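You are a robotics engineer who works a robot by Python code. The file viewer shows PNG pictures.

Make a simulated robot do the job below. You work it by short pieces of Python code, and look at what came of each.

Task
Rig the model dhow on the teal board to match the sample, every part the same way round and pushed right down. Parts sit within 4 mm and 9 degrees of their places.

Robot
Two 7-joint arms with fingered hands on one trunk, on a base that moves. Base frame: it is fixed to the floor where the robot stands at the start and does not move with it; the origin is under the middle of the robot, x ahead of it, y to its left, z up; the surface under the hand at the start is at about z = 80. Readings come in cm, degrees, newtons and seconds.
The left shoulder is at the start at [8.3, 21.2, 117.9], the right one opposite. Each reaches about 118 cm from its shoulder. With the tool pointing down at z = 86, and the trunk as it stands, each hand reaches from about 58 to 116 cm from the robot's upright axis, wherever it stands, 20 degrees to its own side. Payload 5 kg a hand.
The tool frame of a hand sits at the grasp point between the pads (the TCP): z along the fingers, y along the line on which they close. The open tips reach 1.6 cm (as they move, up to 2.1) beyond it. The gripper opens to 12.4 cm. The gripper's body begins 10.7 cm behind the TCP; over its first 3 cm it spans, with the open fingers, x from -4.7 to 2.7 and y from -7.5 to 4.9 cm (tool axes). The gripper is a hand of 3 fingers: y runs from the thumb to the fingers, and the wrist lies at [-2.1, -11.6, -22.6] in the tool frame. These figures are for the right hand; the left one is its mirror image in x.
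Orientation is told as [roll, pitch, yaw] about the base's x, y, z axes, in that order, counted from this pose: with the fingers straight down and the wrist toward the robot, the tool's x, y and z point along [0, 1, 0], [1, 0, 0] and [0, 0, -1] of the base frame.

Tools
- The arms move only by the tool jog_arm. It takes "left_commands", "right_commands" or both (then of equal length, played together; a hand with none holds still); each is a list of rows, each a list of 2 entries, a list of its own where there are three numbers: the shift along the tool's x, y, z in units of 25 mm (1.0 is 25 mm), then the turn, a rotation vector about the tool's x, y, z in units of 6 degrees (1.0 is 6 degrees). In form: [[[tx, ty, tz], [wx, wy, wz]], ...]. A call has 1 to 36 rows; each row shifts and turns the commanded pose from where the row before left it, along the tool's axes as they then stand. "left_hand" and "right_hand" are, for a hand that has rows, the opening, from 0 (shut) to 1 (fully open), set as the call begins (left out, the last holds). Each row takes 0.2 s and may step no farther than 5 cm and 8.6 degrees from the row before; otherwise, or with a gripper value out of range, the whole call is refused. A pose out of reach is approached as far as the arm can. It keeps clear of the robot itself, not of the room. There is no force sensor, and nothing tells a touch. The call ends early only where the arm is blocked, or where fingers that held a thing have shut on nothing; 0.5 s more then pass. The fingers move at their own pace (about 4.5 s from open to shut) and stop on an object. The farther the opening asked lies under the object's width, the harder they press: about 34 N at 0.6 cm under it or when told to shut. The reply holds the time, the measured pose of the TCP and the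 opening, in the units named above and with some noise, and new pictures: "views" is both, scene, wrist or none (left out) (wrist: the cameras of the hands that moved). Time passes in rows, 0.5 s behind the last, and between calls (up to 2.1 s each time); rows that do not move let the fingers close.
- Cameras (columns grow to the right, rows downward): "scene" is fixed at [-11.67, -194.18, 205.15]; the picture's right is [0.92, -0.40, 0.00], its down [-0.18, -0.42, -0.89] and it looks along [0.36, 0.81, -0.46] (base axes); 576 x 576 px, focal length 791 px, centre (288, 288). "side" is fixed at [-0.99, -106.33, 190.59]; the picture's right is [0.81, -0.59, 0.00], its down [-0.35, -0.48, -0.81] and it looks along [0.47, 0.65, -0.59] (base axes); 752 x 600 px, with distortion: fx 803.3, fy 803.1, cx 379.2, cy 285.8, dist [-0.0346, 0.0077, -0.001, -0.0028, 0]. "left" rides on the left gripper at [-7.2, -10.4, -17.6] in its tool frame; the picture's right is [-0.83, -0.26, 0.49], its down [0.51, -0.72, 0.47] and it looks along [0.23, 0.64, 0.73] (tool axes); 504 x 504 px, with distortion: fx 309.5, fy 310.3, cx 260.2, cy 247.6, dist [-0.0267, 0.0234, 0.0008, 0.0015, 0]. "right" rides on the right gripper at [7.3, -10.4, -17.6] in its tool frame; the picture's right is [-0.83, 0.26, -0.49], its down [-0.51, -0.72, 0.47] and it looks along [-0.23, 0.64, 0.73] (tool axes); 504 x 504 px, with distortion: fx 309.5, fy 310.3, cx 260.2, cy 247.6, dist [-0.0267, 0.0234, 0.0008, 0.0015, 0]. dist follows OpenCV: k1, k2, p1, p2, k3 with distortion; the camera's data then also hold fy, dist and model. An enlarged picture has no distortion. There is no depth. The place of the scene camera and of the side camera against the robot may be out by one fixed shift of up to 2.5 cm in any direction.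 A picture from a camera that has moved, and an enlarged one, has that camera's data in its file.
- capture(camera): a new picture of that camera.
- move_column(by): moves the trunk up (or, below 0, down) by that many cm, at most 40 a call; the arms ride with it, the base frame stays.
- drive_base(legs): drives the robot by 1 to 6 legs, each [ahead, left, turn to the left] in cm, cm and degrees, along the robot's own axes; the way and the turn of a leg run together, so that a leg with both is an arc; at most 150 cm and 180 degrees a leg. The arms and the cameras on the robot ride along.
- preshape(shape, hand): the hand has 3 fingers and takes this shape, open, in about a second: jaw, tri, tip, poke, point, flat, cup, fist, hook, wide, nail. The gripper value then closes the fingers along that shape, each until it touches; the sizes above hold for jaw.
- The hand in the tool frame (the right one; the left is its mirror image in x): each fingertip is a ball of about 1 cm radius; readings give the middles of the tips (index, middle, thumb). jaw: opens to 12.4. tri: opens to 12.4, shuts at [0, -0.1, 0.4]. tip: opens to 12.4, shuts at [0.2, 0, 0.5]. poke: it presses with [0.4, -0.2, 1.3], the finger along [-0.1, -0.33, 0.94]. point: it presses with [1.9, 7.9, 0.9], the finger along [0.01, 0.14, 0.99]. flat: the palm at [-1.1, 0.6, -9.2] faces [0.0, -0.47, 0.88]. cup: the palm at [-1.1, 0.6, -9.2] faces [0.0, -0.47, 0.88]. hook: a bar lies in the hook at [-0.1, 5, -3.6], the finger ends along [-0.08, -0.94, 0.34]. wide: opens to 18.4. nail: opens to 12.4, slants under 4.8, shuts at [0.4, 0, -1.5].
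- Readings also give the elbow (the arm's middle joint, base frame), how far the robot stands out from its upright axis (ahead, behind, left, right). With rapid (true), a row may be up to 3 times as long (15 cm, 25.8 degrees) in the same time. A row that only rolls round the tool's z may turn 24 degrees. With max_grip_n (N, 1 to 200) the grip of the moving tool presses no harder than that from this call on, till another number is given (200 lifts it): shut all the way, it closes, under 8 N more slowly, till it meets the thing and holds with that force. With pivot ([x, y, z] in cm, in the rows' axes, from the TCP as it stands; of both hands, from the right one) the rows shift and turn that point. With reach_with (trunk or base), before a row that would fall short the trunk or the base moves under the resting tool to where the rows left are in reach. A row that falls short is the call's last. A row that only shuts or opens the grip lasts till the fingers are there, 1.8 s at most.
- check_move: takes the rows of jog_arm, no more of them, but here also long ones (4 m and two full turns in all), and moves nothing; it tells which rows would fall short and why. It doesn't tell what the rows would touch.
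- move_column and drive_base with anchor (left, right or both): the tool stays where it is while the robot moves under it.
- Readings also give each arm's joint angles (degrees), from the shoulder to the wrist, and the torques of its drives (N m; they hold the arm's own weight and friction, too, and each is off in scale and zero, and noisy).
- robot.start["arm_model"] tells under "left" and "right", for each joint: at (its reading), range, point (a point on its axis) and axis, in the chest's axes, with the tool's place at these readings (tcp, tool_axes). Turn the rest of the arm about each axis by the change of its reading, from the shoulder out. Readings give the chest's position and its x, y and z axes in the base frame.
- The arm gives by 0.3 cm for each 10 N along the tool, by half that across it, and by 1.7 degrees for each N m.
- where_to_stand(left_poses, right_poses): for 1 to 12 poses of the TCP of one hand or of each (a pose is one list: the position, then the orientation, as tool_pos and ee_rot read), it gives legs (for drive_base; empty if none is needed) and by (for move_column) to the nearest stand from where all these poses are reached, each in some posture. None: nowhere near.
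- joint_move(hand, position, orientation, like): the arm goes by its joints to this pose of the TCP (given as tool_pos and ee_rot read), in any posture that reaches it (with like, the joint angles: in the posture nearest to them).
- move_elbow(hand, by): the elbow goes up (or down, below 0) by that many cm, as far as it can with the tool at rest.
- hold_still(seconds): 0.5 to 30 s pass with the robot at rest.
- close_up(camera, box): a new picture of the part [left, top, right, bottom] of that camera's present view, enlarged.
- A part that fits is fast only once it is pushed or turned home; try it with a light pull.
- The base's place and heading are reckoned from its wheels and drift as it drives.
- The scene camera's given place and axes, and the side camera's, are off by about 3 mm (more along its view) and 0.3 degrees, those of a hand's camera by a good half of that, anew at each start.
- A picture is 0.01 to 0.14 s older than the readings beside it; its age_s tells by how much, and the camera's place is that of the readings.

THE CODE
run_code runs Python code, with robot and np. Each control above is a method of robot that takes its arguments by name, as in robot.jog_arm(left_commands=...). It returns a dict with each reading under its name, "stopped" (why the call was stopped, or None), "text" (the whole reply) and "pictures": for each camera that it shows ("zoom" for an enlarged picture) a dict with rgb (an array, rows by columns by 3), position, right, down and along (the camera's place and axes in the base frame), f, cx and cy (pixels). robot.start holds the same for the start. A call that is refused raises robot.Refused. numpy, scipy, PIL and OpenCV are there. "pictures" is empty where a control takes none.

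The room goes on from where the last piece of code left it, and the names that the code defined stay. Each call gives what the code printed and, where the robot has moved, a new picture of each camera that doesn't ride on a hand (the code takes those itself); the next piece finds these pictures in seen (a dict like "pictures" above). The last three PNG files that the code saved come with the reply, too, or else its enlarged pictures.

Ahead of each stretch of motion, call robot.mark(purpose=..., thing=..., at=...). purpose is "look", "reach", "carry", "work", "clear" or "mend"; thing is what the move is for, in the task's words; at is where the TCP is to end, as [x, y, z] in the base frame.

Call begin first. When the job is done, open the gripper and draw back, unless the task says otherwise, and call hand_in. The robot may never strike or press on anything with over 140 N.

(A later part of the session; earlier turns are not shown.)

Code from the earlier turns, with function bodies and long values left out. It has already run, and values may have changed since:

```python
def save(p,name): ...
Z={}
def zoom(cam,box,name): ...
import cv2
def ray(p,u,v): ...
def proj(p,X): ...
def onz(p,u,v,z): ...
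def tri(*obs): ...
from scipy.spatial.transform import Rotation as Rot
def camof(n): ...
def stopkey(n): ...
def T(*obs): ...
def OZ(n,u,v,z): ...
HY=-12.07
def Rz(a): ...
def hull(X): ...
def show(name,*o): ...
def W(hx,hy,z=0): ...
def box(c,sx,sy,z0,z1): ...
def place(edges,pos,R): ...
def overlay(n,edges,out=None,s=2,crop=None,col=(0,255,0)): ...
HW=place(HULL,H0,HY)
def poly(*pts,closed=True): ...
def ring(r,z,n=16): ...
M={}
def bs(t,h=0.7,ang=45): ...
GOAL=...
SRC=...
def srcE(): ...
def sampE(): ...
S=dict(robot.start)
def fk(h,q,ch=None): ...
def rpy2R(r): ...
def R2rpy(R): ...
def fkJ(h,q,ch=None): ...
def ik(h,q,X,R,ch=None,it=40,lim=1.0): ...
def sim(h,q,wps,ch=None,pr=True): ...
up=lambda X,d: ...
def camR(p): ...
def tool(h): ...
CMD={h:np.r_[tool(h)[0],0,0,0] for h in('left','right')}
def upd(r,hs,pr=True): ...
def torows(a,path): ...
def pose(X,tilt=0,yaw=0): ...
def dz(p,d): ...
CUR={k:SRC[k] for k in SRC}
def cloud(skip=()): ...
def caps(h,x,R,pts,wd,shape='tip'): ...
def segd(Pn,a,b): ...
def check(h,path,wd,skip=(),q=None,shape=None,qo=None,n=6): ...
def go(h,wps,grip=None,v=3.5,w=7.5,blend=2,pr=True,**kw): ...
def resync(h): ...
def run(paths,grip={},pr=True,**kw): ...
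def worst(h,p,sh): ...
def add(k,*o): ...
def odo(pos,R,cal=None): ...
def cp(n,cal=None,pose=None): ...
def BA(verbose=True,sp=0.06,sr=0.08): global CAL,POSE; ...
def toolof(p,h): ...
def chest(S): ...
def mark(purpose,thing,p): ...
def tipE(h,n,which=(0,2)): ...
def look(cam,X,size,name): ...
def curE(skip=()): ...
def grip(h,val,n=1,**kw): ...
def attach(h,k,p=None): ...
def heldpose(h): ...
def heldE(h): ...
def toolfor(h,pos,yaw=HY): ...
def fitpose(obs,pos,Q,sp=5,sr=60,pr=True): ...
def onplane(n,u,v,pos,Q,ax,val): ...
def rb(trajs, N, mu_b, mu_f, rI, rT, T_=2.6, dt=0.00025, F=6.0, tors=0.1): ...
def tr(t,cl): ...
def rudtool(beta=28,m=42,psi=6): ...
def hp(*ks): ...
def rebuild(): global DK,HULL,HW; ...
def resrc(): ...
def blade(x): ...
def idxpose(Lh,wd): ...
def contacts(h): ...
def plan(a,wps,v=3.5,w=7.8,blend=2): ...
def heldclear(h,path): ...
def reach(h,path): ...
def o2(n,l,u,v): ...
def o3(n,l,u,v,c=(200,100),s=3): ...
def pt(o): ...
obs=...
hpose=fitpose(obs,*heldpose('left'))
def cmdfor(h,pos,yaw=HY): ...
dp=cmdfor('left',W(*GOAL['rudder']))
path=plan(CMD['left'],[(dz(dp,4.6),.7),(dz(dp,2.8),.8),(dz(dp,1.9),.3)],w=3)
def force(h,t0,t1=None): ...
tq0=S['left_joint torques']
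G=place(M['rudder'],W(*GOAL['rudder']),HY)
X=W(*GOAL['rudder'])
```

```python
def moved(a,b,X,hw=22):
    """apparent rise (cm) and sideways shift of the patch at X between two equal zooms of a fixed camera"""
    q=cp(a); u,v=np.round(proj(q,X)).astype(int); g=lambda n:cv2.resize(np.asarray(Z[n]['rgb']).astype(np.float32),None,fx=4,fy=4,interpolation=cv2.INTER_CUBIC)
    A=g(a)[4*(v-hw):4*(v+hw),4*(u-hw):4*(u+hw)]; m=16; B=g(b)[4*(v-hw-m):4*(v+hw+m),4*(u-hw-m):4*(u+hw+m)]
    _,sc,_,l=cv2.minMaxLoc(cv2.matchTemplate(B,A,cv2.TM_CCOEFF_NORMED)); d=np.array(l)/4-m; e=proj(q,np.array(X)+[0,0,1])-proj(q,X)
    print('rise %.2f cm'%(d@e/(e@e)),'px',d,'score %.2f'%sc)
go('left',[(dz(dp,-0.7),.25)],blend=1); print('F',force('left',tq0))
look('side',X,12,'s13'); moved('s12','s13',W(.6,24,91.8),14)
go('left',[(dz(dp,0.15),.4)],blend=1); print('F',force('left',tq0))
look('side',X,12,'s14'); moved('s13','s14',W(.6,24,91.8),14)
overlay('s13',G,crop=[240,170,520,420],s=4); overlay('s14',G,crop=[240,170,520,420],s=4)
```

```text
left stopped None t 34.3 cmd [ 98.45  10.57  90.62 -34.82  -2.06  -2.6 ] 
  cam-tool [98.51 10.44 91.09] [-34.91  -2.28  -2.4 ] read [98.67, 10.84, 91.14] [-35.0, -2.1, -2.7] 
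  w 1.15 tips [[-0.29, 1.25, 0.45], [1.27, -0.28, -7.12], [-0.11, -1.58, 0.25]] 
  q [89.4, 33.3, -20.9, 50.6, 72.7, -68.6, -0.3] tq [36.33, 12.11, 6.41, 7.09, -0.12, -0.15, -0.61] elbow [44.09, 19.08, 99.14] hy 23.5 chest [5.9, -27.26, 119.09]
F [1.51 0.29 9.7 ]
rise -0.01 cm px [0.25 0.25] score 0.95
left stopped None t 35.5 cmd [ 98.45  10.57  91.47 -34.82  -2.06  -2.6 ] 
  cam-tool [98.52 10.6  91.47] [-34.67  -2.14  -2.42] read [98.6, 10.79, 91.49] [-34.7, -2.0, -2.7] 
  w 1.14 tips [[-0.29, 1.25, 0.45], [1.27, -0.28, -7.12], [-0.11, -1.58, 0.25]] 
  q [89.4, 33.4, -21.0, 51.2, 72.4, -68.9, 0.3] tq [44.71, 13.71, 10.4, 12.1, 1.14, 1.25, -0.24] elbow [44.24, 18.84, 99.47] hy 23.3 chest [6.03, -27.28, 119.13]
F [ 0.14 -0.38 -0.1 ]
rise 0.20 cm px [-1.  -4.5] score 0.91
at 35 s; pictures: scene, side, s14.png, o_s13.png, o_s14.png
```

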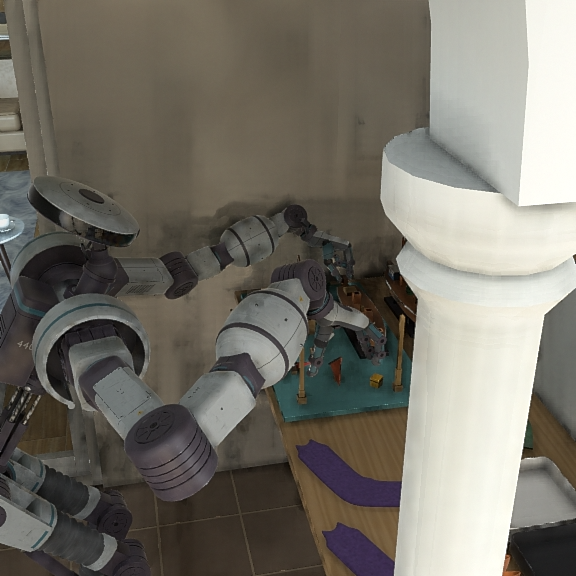

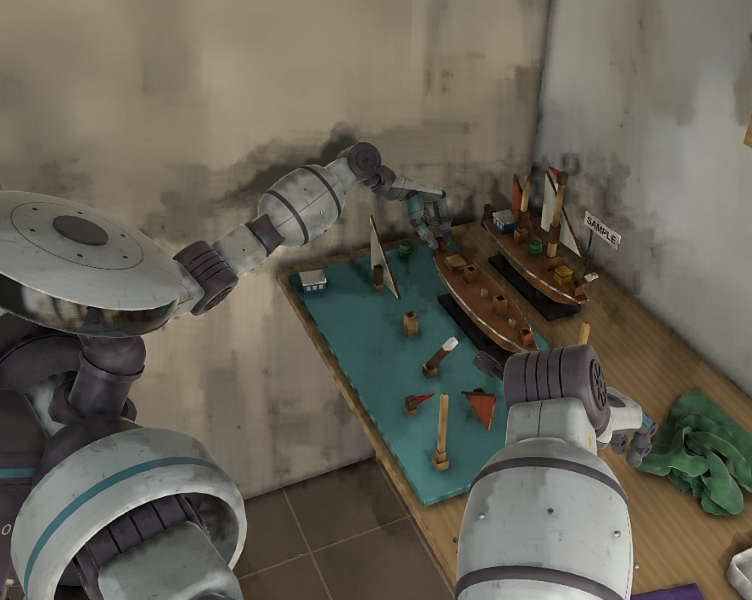

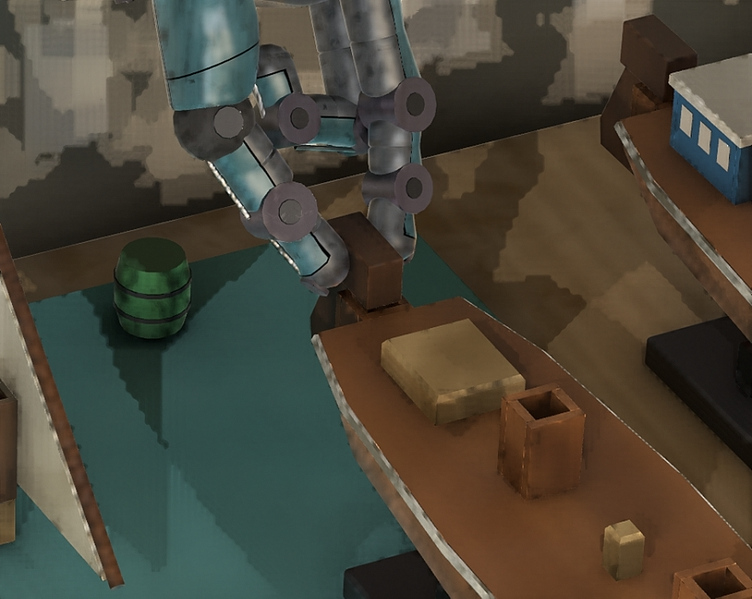

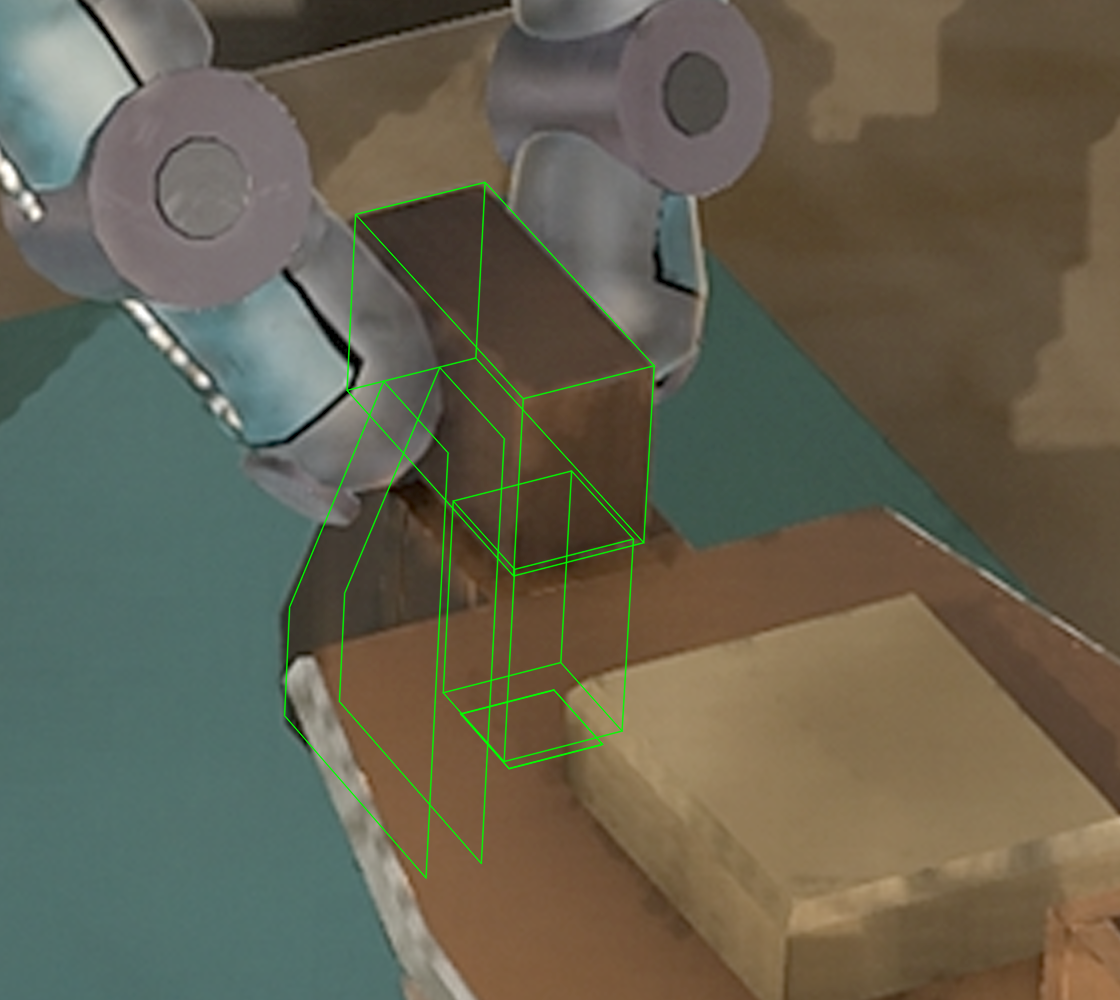

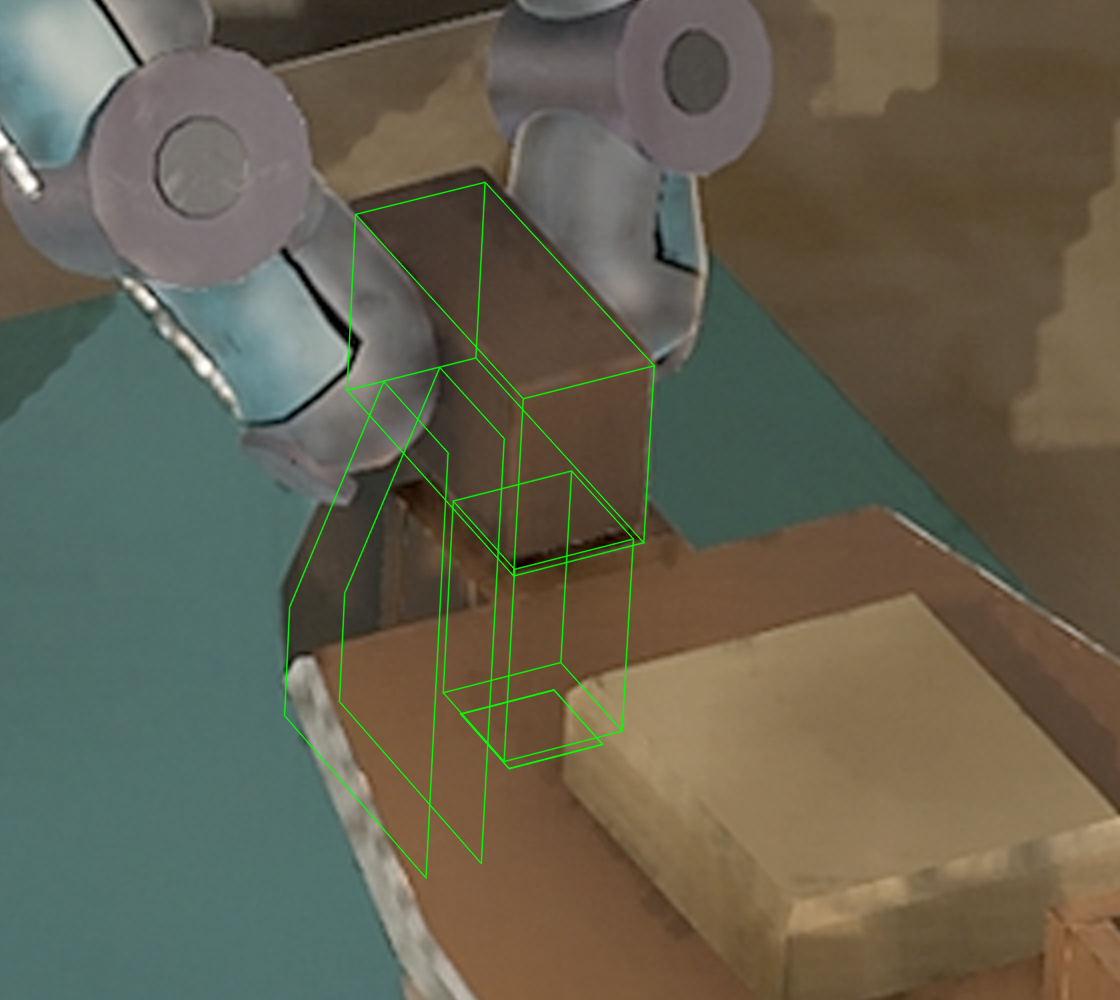

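```python
go('left',[(dz(dp,-1.6),.45)],blend=1,grip=0,max_grip_n=30); print('F',force('left',tq0))
look('side',X,12,'s15'); moved('s13','s15',W(.6,24,91.8),14); moved('s13','s15',W(0,12,93),25)
go('left',[(dz(dp,0.08),.6)],blend=1); print('F',force('left',tq0))
look('side',X,12,'s16'); moved('s13','s16',W(.6,24,91.8),14)
overlay('s15',G,crop=[240,170,520,420],s=4); overlay('s16',G,crop=[240,170,520,420],s=4)
```

```text
left stopped None t 36.6 cmd [ 98.45  10.57  89.72 -34.82  -2.06  -2.6 ] 
  cam-tool [98.51 10.54 91.16] [-34.98  -2.68  -2.42] read [98.48, 10.81, 91.01] [-34.8, -2.6, -2.7] 
  w 0.95 tips [[-0.29, 1.25, 0.45], [1.27, -0.28, -7.12], [-0.07, -1.57, 0.24]] 
  q [89.2, 33.1, -20.6, 50.4, 72.7, -68.2, -0.7] tq [27.74, 9.04, 2.35, 2.62, -1.69, -0.72, -0.92] elbow [44.28, 18.76, 98.93] hy 23.3 chest [5.65, -27.38, 119.03]
F [-1.62  1.69 20.65]
rise -0.02 cm px [0.  0.5] score 0.92
rise -0.01 cm px [0.25 0.25] score 0.96
left stopped None t 37.8 cmd [ 98.45  10.57  91.4  -34.82  -2.06  -2.6 ] 
  cam-tool [98.57 10.5  91.32] [-34.67  -2.08  -2.41] read [98.56, 10.76, 91.22] [-34.6, -2.0, -2.8] 
  w 0.88 tips [[-0.29, 1.25, 0.45], [1.27, -0.28, -7.12], [-0.02, -1.51, 0.35]] 
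  q [89.4, 33.3, -20.7, 51.1, 72.2, -68.9, 0.2] tq [47.14, 13.9, 10.01, 12.19, 1.39, 1.2, -0.23] elbow [44.34, 18.68, 99.33] hy 23.2 chest [5.93, -27.18, 119.04]
F [ 0.89 -0.48 -1.77]
rise 0.02 cm px [-0.5 -0.5] score 0.86
at 38 s; pictures: scene, side, s16.png, o_s15.png, o_s16.png
```

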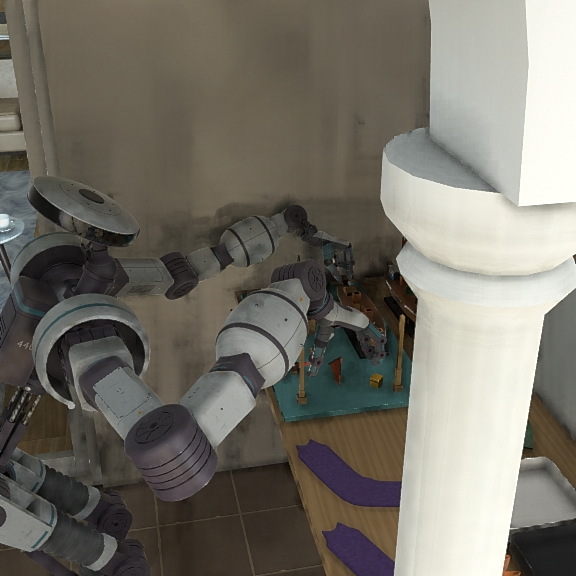

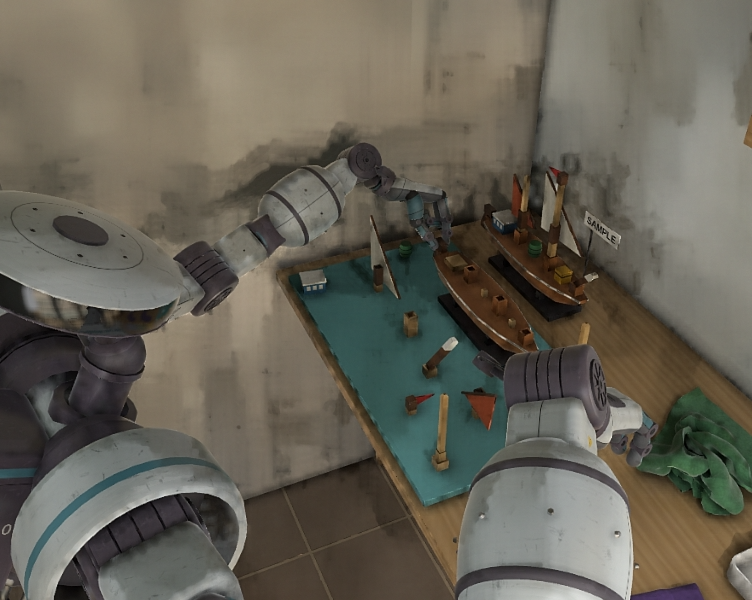

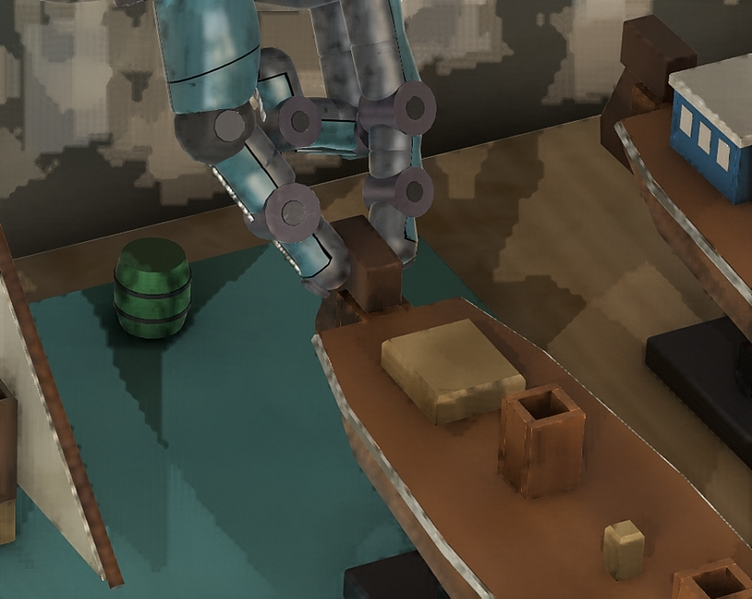

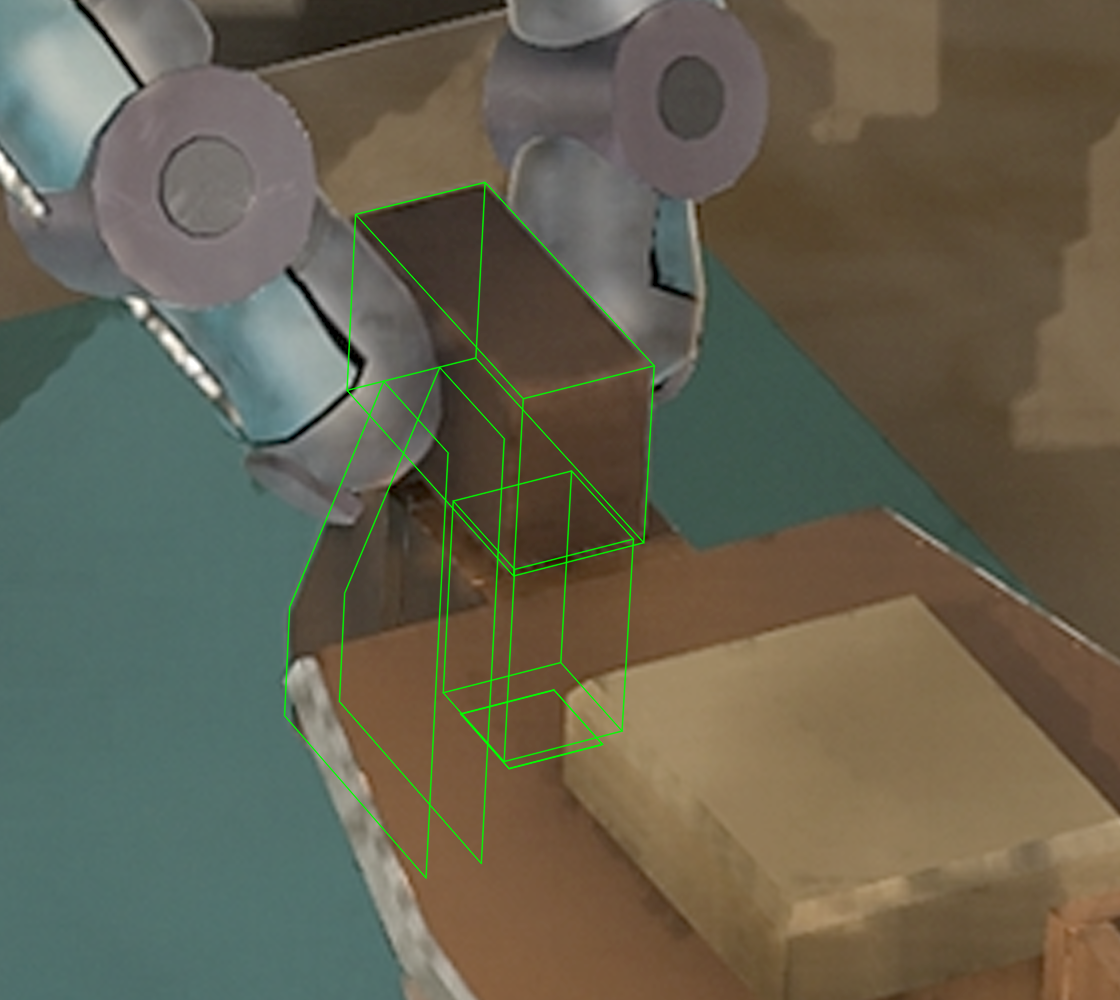

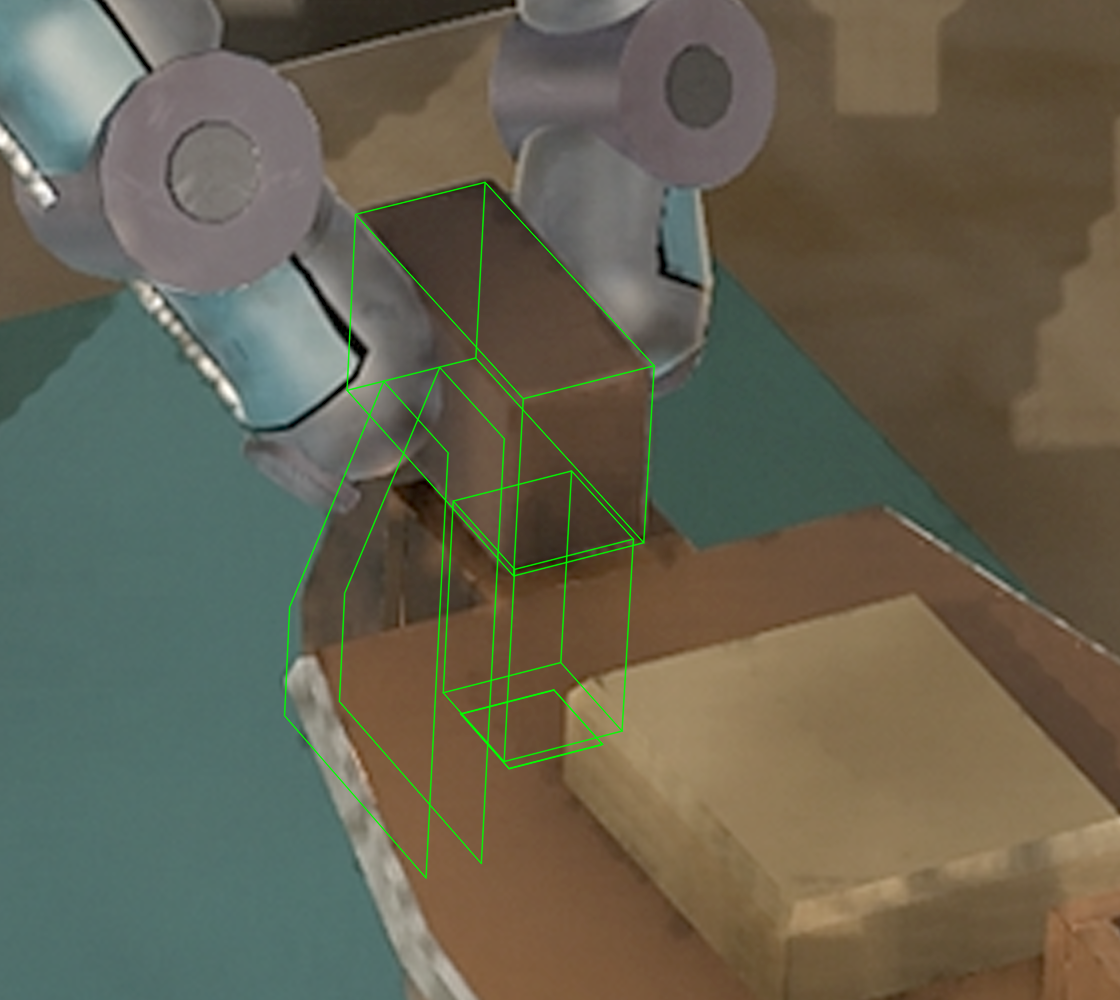

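```python
go('left',[(dz(dp,0.3),.3)],blend=1,grip=0,max_grip_n=14); print('F',force('left',tq0))
look('side',X,12,'s17'); moved('s13','s17',W(.6,24,91.8),14)
overlay('s17',G,crop=[240,170,520,420],s=4)
```

```text
left stopped None t 38.7 cmd [ 98.45  10.57  91.62 -34.82  -2.06  -2.6 ] 
  cam-tool [98.58 10.44 91.58] [-34.6   -2.23  -2.38] read [98.68, 10.9, 91.66] [-34.5, -2.2, -2.6] 
  w 0.95 tips [[-0.5, 1.32, 0.48], [1.27, -0.28, -7.12], [-0.05, -1.59, 0.37]] 
  q [89.5, 33.3, -20.7, 51.3, 72.1, -69.1, 0.4] tq [45.6, 13.19, 10.66, 11.23, 1.45, 1.26, -0.14] elbow [44.1, 19.15, 99.47] hy 23.6 chest [5.94, -27.16, 119.04]
F [ 0.04  0.06 -0.51]
rise 0.26 cm px [-0.5  -5.75] score 0.85
at 39 s; pictures: scene, side, s17.png, o_s17.png
```

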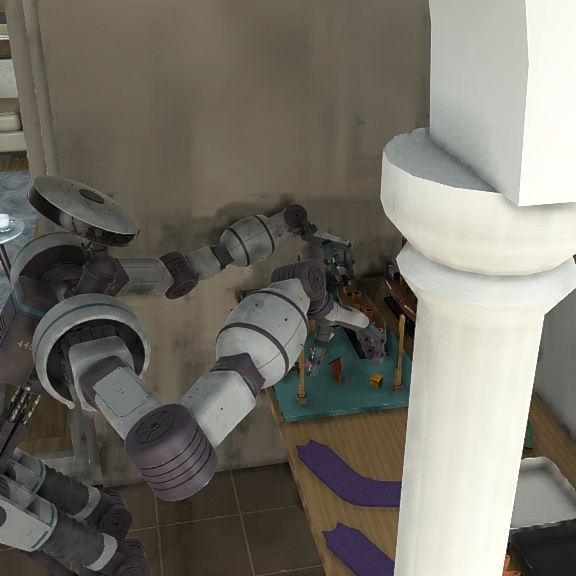

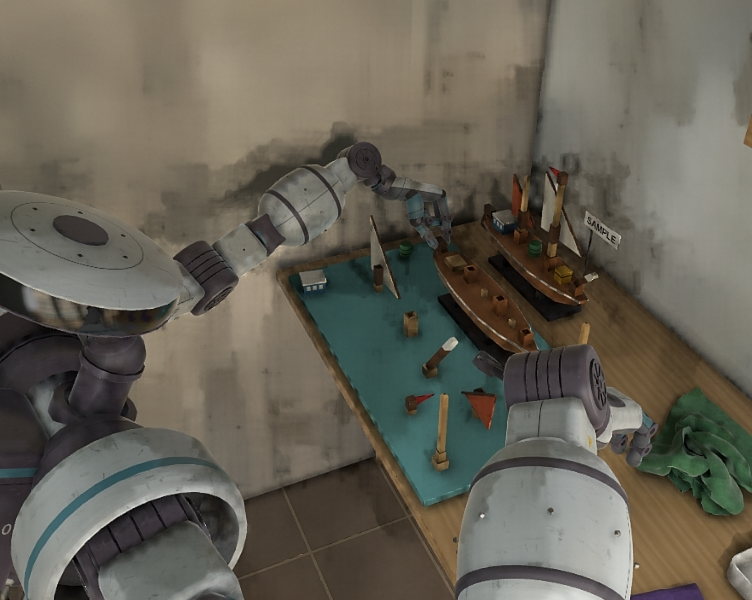

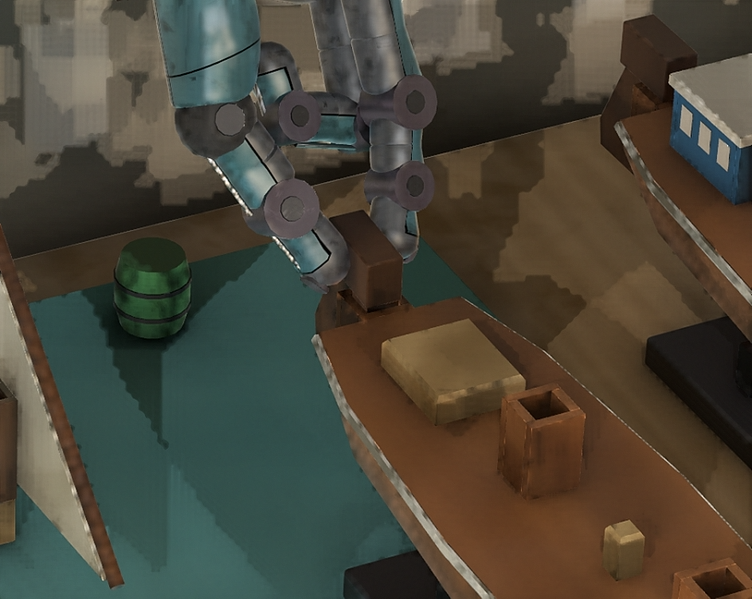

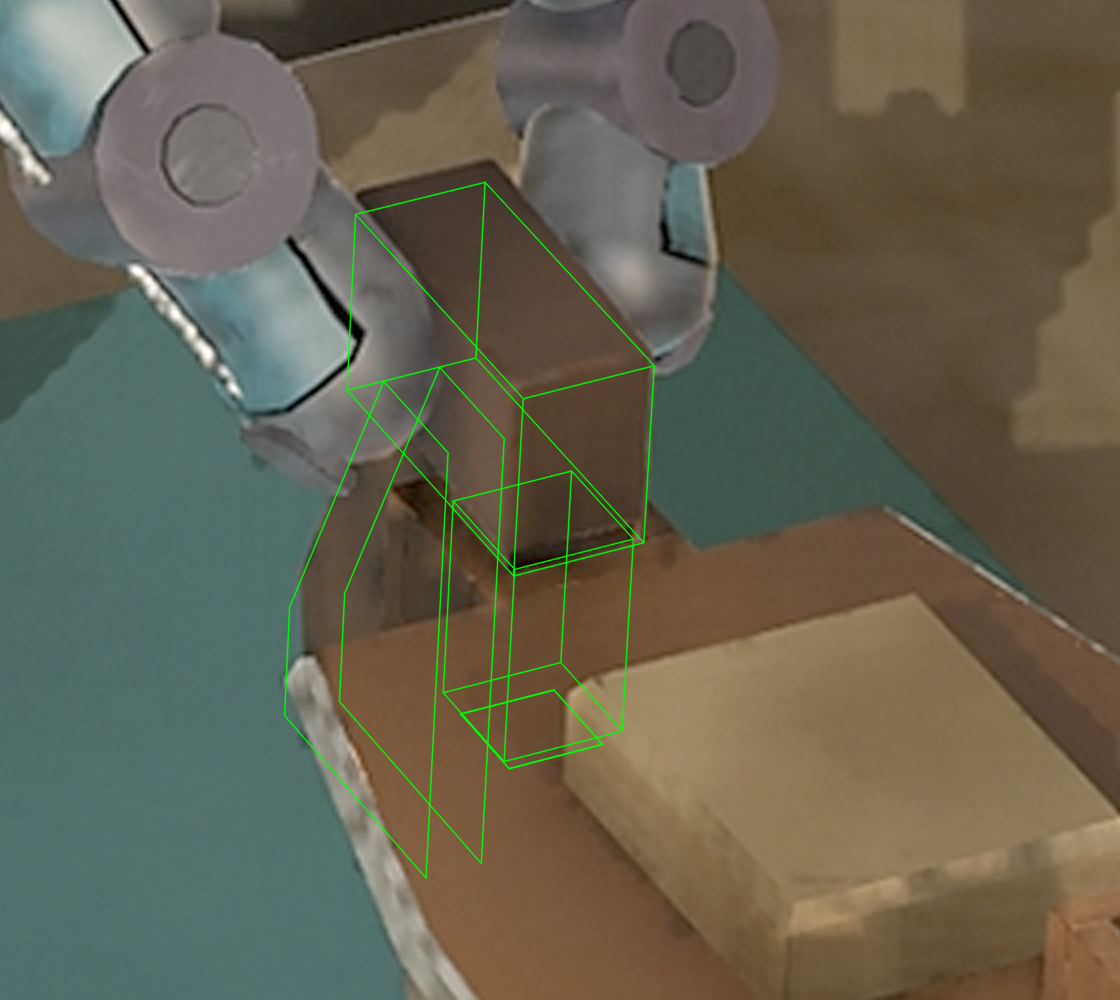

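```python
go('left',[(dz(dp,-0.4),.4)],blend=1,pr=False)
CUR['rudder']=(W(*GOAL['rudder']),HY); resrc(); CUR['barrel']=SRC['barrel']
p1=pose(W(-1,29,99),0,30)
mark('clear','rudder',p1)
run({'left':np.array([dz(dp,-0.05),dz(dp,0.0)])},{'left':3.6/12},pr=False)
a=dp.copy(); a[:3]+=W(0,1.2,4)-W(0,0,0)
path=plan(CMD['left'],[(a,1.5),p1]); check('left',path,3.6,skip=['rudder'])
run({'left':path},pr=False)
bp=SRC['barrel'][0]; Rb=rpy2R([0,0,HY+90]); gp=pose(bp+[0,0,2.0]-Rb@[0.35,0.15,0],0,HY+90)
mark('reach','barrel',gp)
r=robot.preshape(shape='jaw',hand='left'); upd(r,['left'])
look('side',X,12,'s18'); overlay('s18',G,crop=[240,170,520,420],s=4)
path=plan(CMD['left'],[pose(W(-2.5,35,97),0,65),dz(gp,9),(dz(gp,4),2)]); check('left',path,7); reach('left',path)
save(Z['l_now'],'a.png')
```

```text
rows 12 ikerr 0.02 q [100  35 -41  67  31 -87  42] elb [ 47.  19. 106.] [('hull', (1.2, 'thumb', 0)), ('wall', (2.8, 'wrist', 2)), ('white', (4.3, 'flange', 0)), ('table', (8.2, 'thumb', 0)), ('cabin', (9.9, 'fore', 0)), ('barrel', (10.4, 'mid', 0))]
left stopped None t 44.3 cmd [97.91 13.17 99.   -0.   -0.   30.  ] 
  cam-tool [98.14 13.03 99.12] [-0.14 -0.11 29.86] read [98.12, 13.48, 98.98] [-0.3, 0.0, 29.8] 
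  w 11.63 tips [[-0.79, 6.94, 0.43], [1.64, 6.87, 0.59], [0.05, -7.15, 0.2]] 
  q [99.7, 34.8, -40.9, 66.9, 30.7, -86.9, 42.4] tq [45.84, 8.27, 13.77, 8.57, -0.71, 1.2, -0.21] elbow [46.66, 19.11, 105.34] hy 24.1 chest [5.9, -27.29, 118.95]
rows 11 ikerr 0.01 q [101  27 -43  44  13 -94  79] elb [ 50.  13. 105.] [('barrel', (3.2, 'mid', 10)), ('rudder', (3.9, 'thumb', 10)), ('wall', (4.1, 'palm', 10)), ('table', (4.3, 'idx', 10)), ('hull', (5.7, 'thumb1', 10)), ('white', (6.7, 'fore', 10))]
every row is in reach
at 45 s; pictures: scene, side, s18.png, o_s18.png, a.png
```

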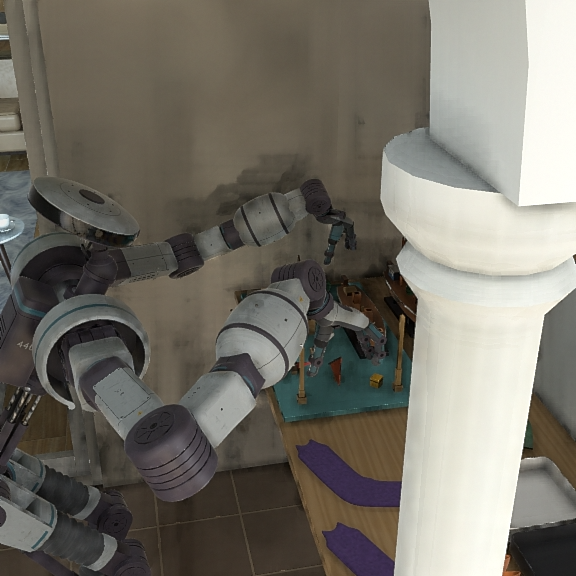

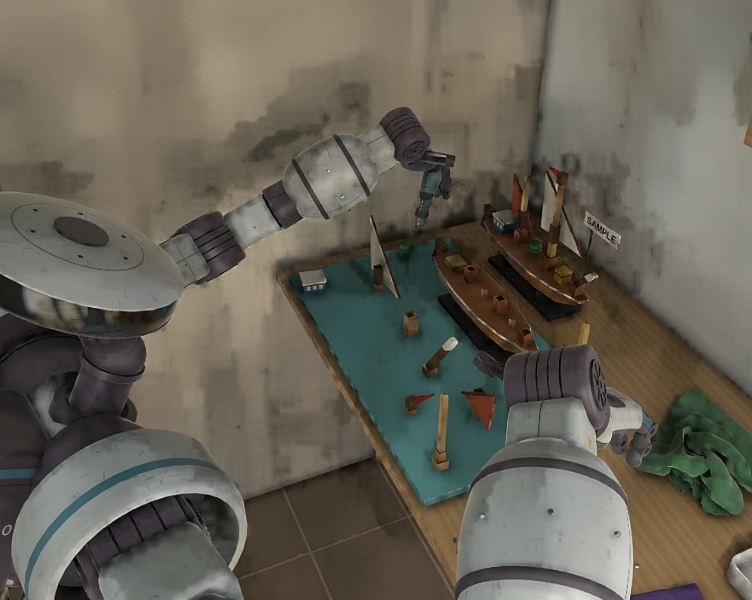

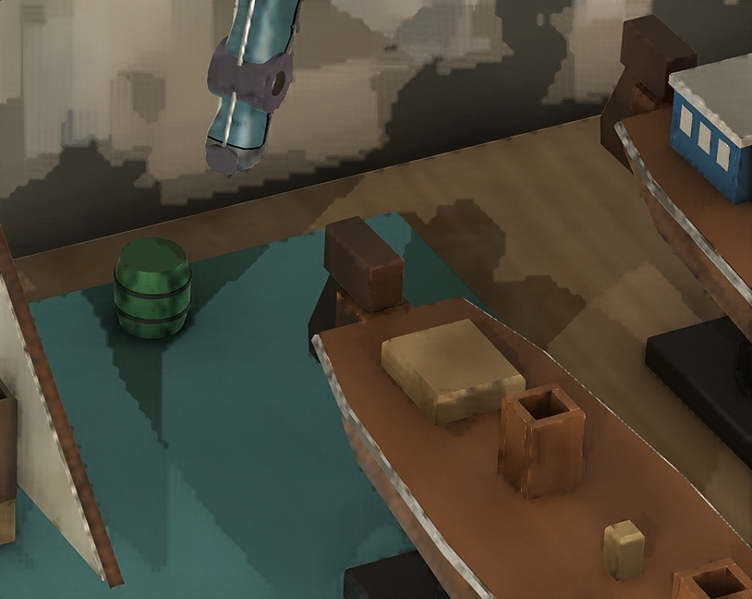

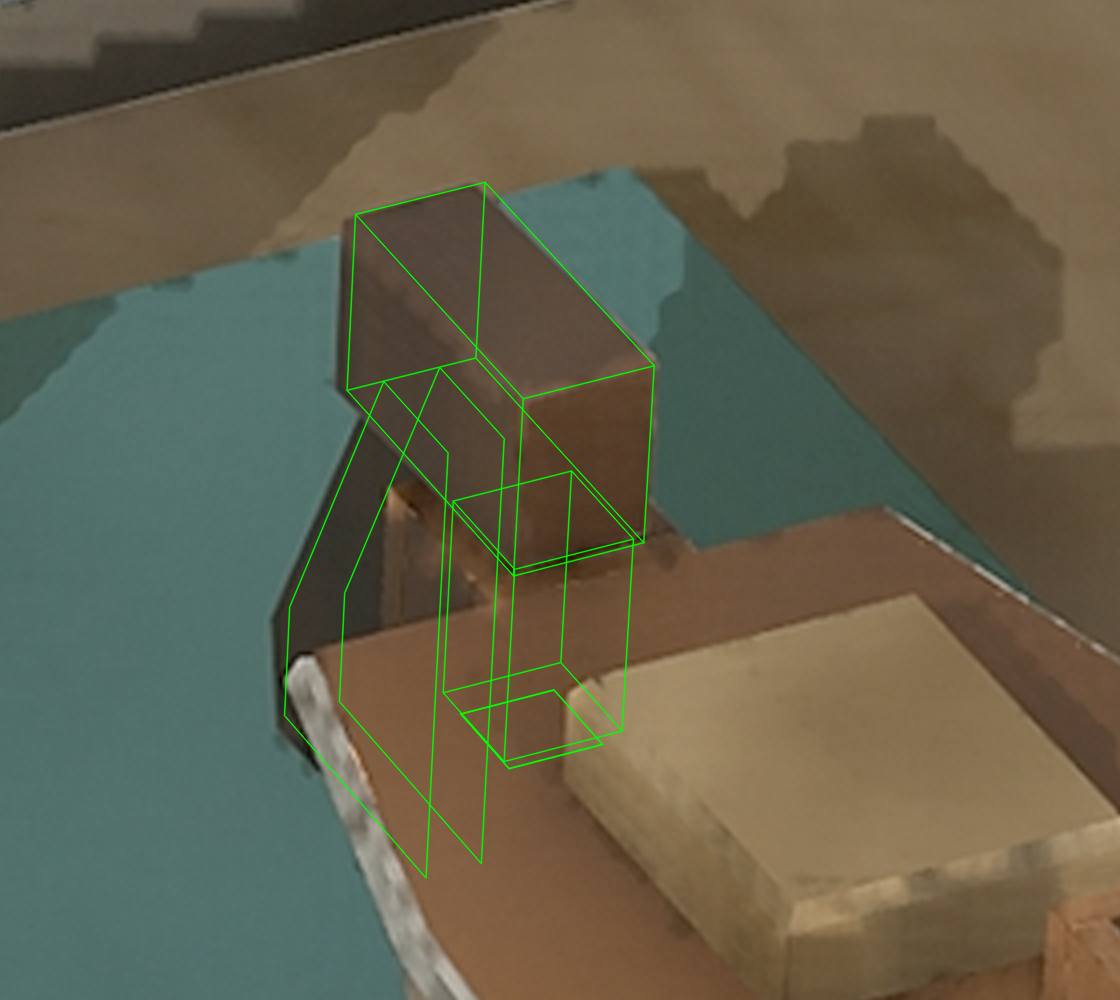

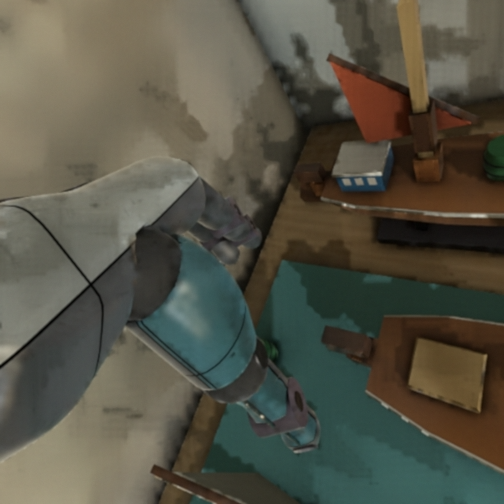

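```python
zoom('left',[290,100,460,230],'l19')
M['barrel']=ring(1.25,0)+ring(1.57,1.6)+ring(1.25,3.2)
path=plan(CMD['left'],[pose(W(-2.5,34,97),0,62),(dz(gp,9),2),(dz(gp,4),2)],w=6)
run({'left':path},{'left':5.3/12.4})
look('left',bp+[0,0,2],10,'l20'); look('side',bp+[0,0,3],12,'s20')
overlay('l20',curE()+tipE('left','l20',(0,1,2))); overlay('s20',curE()+tipE('left','s20',(0,1,2)),crop=[200,120,550,420],s=3); overlay('l19',[])
```

```text
left stopped None t 47.6 cmd [98.07 21.93 87.8   0.    0.   77.93] 
  cam-tool [98.2  22.04 87.85] [ 0.02  0.05 77.71] read [98.27, 22.24, 87.7] [0.0, 0.1, 77.6] 
  w 5.3 tips [[-0.78, 3.62, 0.48], [1.46, 3.58, 0.52], [-0.1, -3.76, 0.42]] 
  q [100.5, 26.7, -42.1, 44.0, 12.5, -94.2, 78.4] tq [49.56, 7.87, 8.77, 9.19, -0.9, 0.4, -0.13] elbow [49.89, 13.11, 104.74] hy 18.9 chest [5.9, -27.28, 118.9]
at 48 s; pictures: scene, side, o_l20.png, o_s20.png, o_l19.png
```

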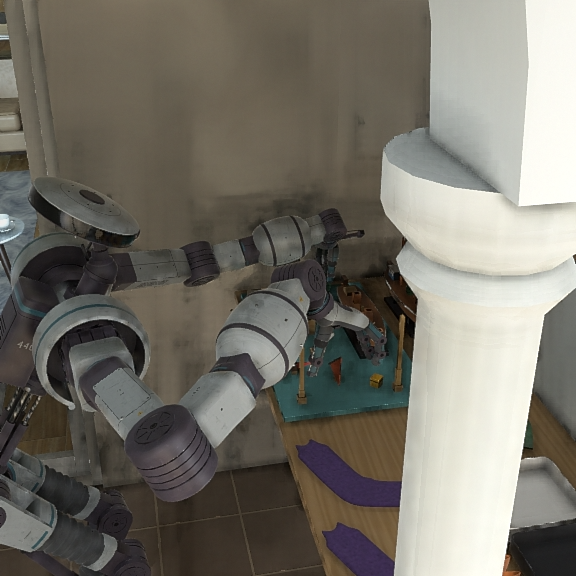

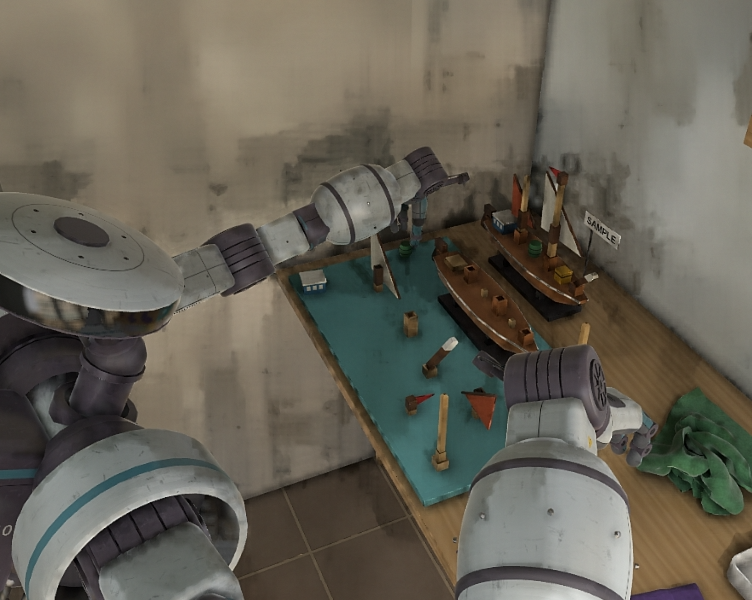

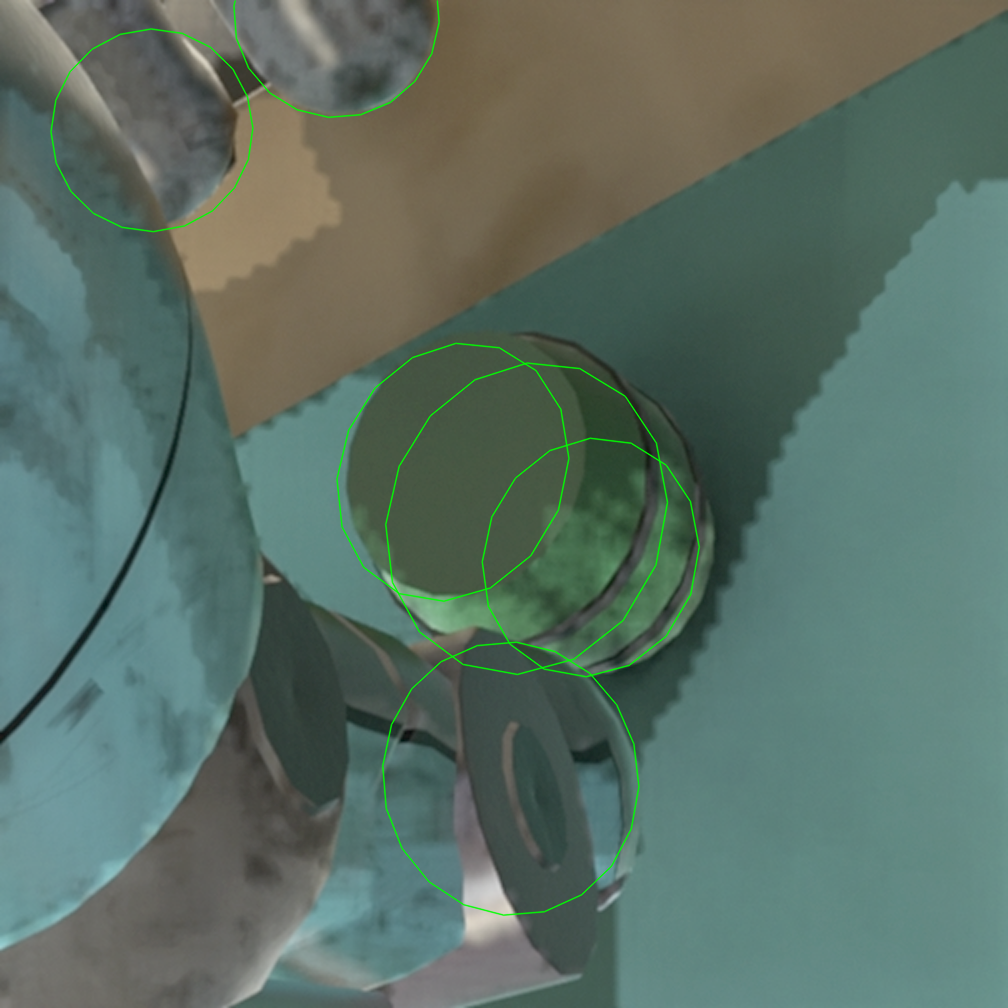

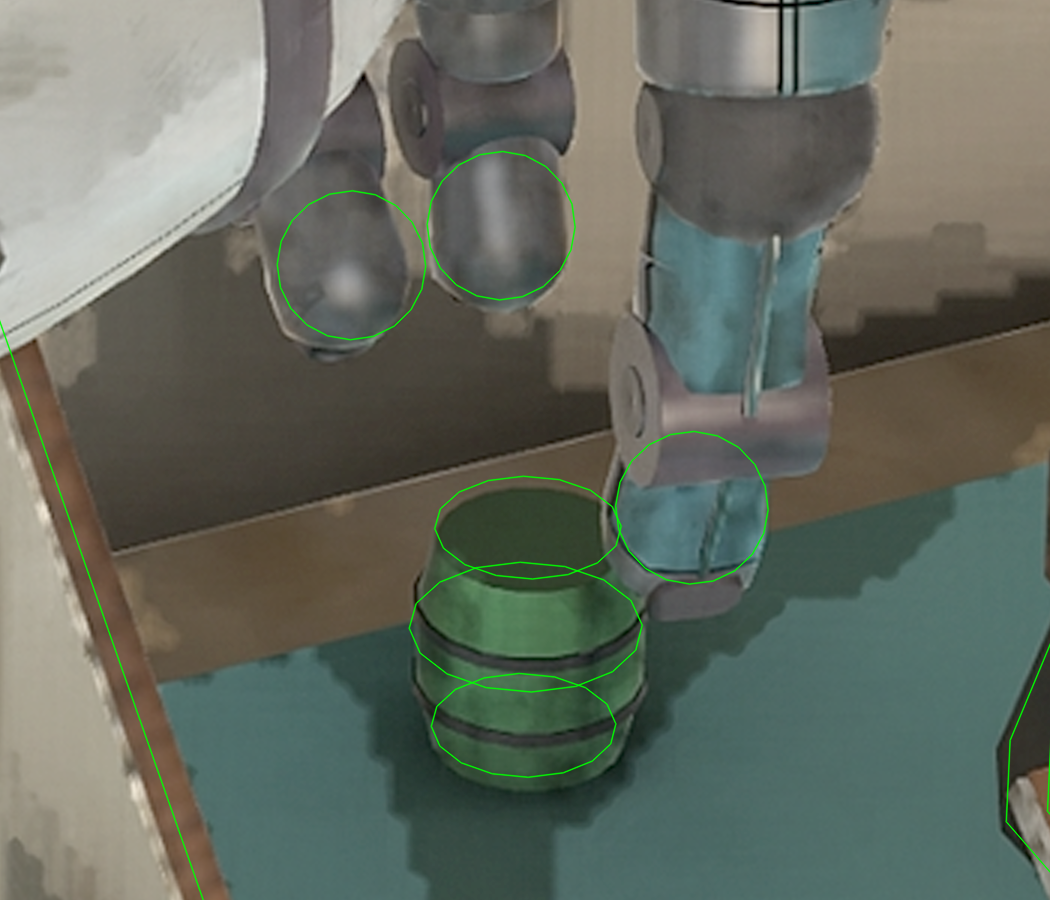

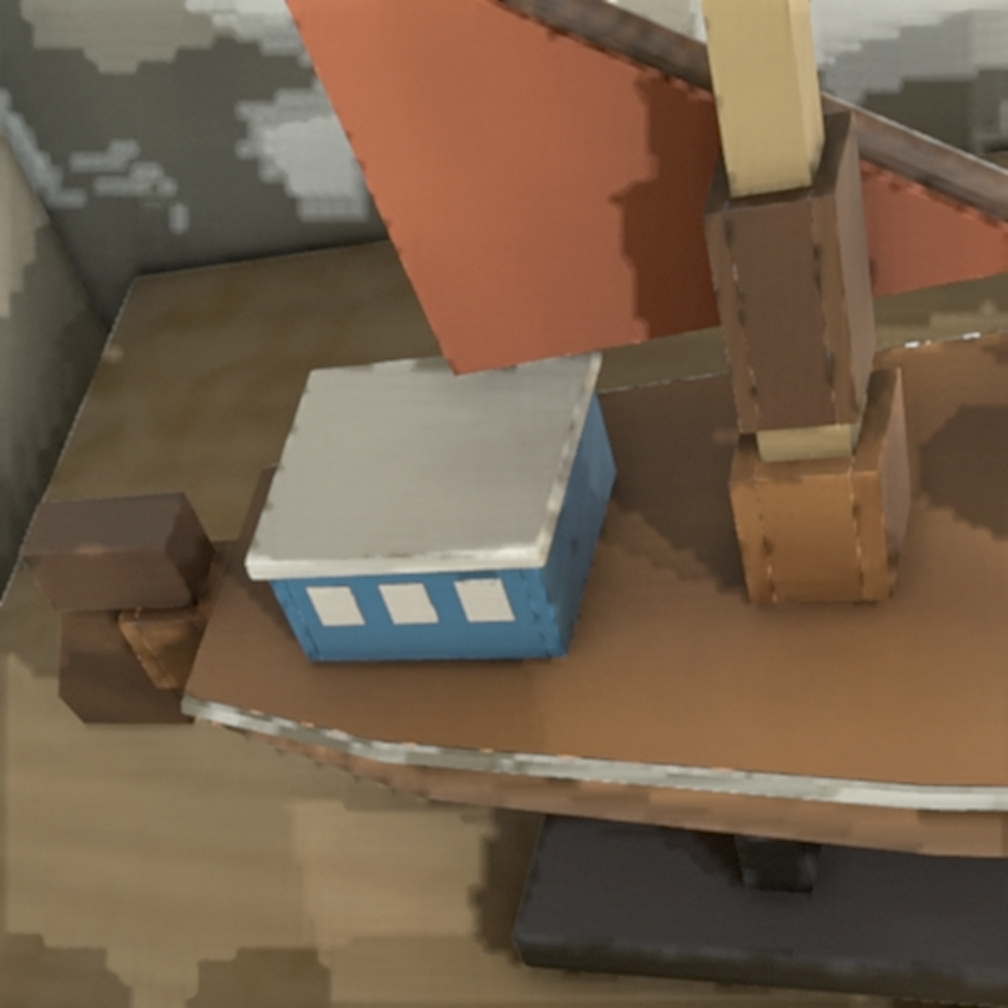

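```python
bt,e=T(pt(o2('l20',0,466,464)),pt(o3('s20',0,531,540,(200,120)))); print(bt,hull(bt),e)
M['barrel']=ring(1.26,0)+ring(1.57,1.0)+ring(1.57,2.15)+ring(1.26,3.15)
CUR['barrel']=(bt-[0,0,3.15],HY)
gp=pose(bt+[0,0,-1.2]-Rb@[0.35,0.15,0]-[0.08,0.05,0],0,HY+90)
path=plan(CMD['left'],[gp],v=1.3); check('left',path,5.3,skip=['barrel'])
run({'left':path},pr=False)
grip('left',0,max_grip_n=10)
look('left',bt-[0,0,1.5],10,'l21'); look('side',bt,12,'s21')
overlay('l21',curE()); overlay('s21',curE(),crop=[200,120,550,420],s=3)
```

```text
[97.86 22.22 84.73] [-2.94 37.84 84.73] [0.01, 0.01]
rows 6 ikerr 0.01 q [ 98  26 -42  42  12 -91  80] elb [ 49.  12. 103.] [('table', (0.0, 'idx', 5)), ('rudder', (3.4, 'thumb1', 5)), ('wall', (4.1, 'palm', 5)), ('white', (4.2, 'fore', 5)), ('hull', (5.7, 'thumb0', 4)), ('cabin', (11.8, 'fore', 5))]
left stopped None t 51.2 cmd [98.09 21.95 83.53  0.    0.   77.93] 
  cam-tool [98.22 21.93 83.54] [-0.04  0.04 77.76] read [98.22, 22.16, 83.53] [0.0, 0.1, 77.6] 
  w 1.74 tips [[-0.94, 1.26, 0.53], [1.58, 1.96, 0.47], [0.0, -2.19, 0.28]] 
  q [98.6, 26.2, -43.4, 42.0, 13.1, -90.9, 80.3] tq [48.31, 6.62, 9.52, 7.87, -0.97, 0.27, -0.2] elbow [49.66, 12.36, 103.35] hy 18.1 chest [5.88, -27.29, 118.99]
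at 51 s; pictures: scene, side, s21.png, o_l21.png, o_s21.png
```

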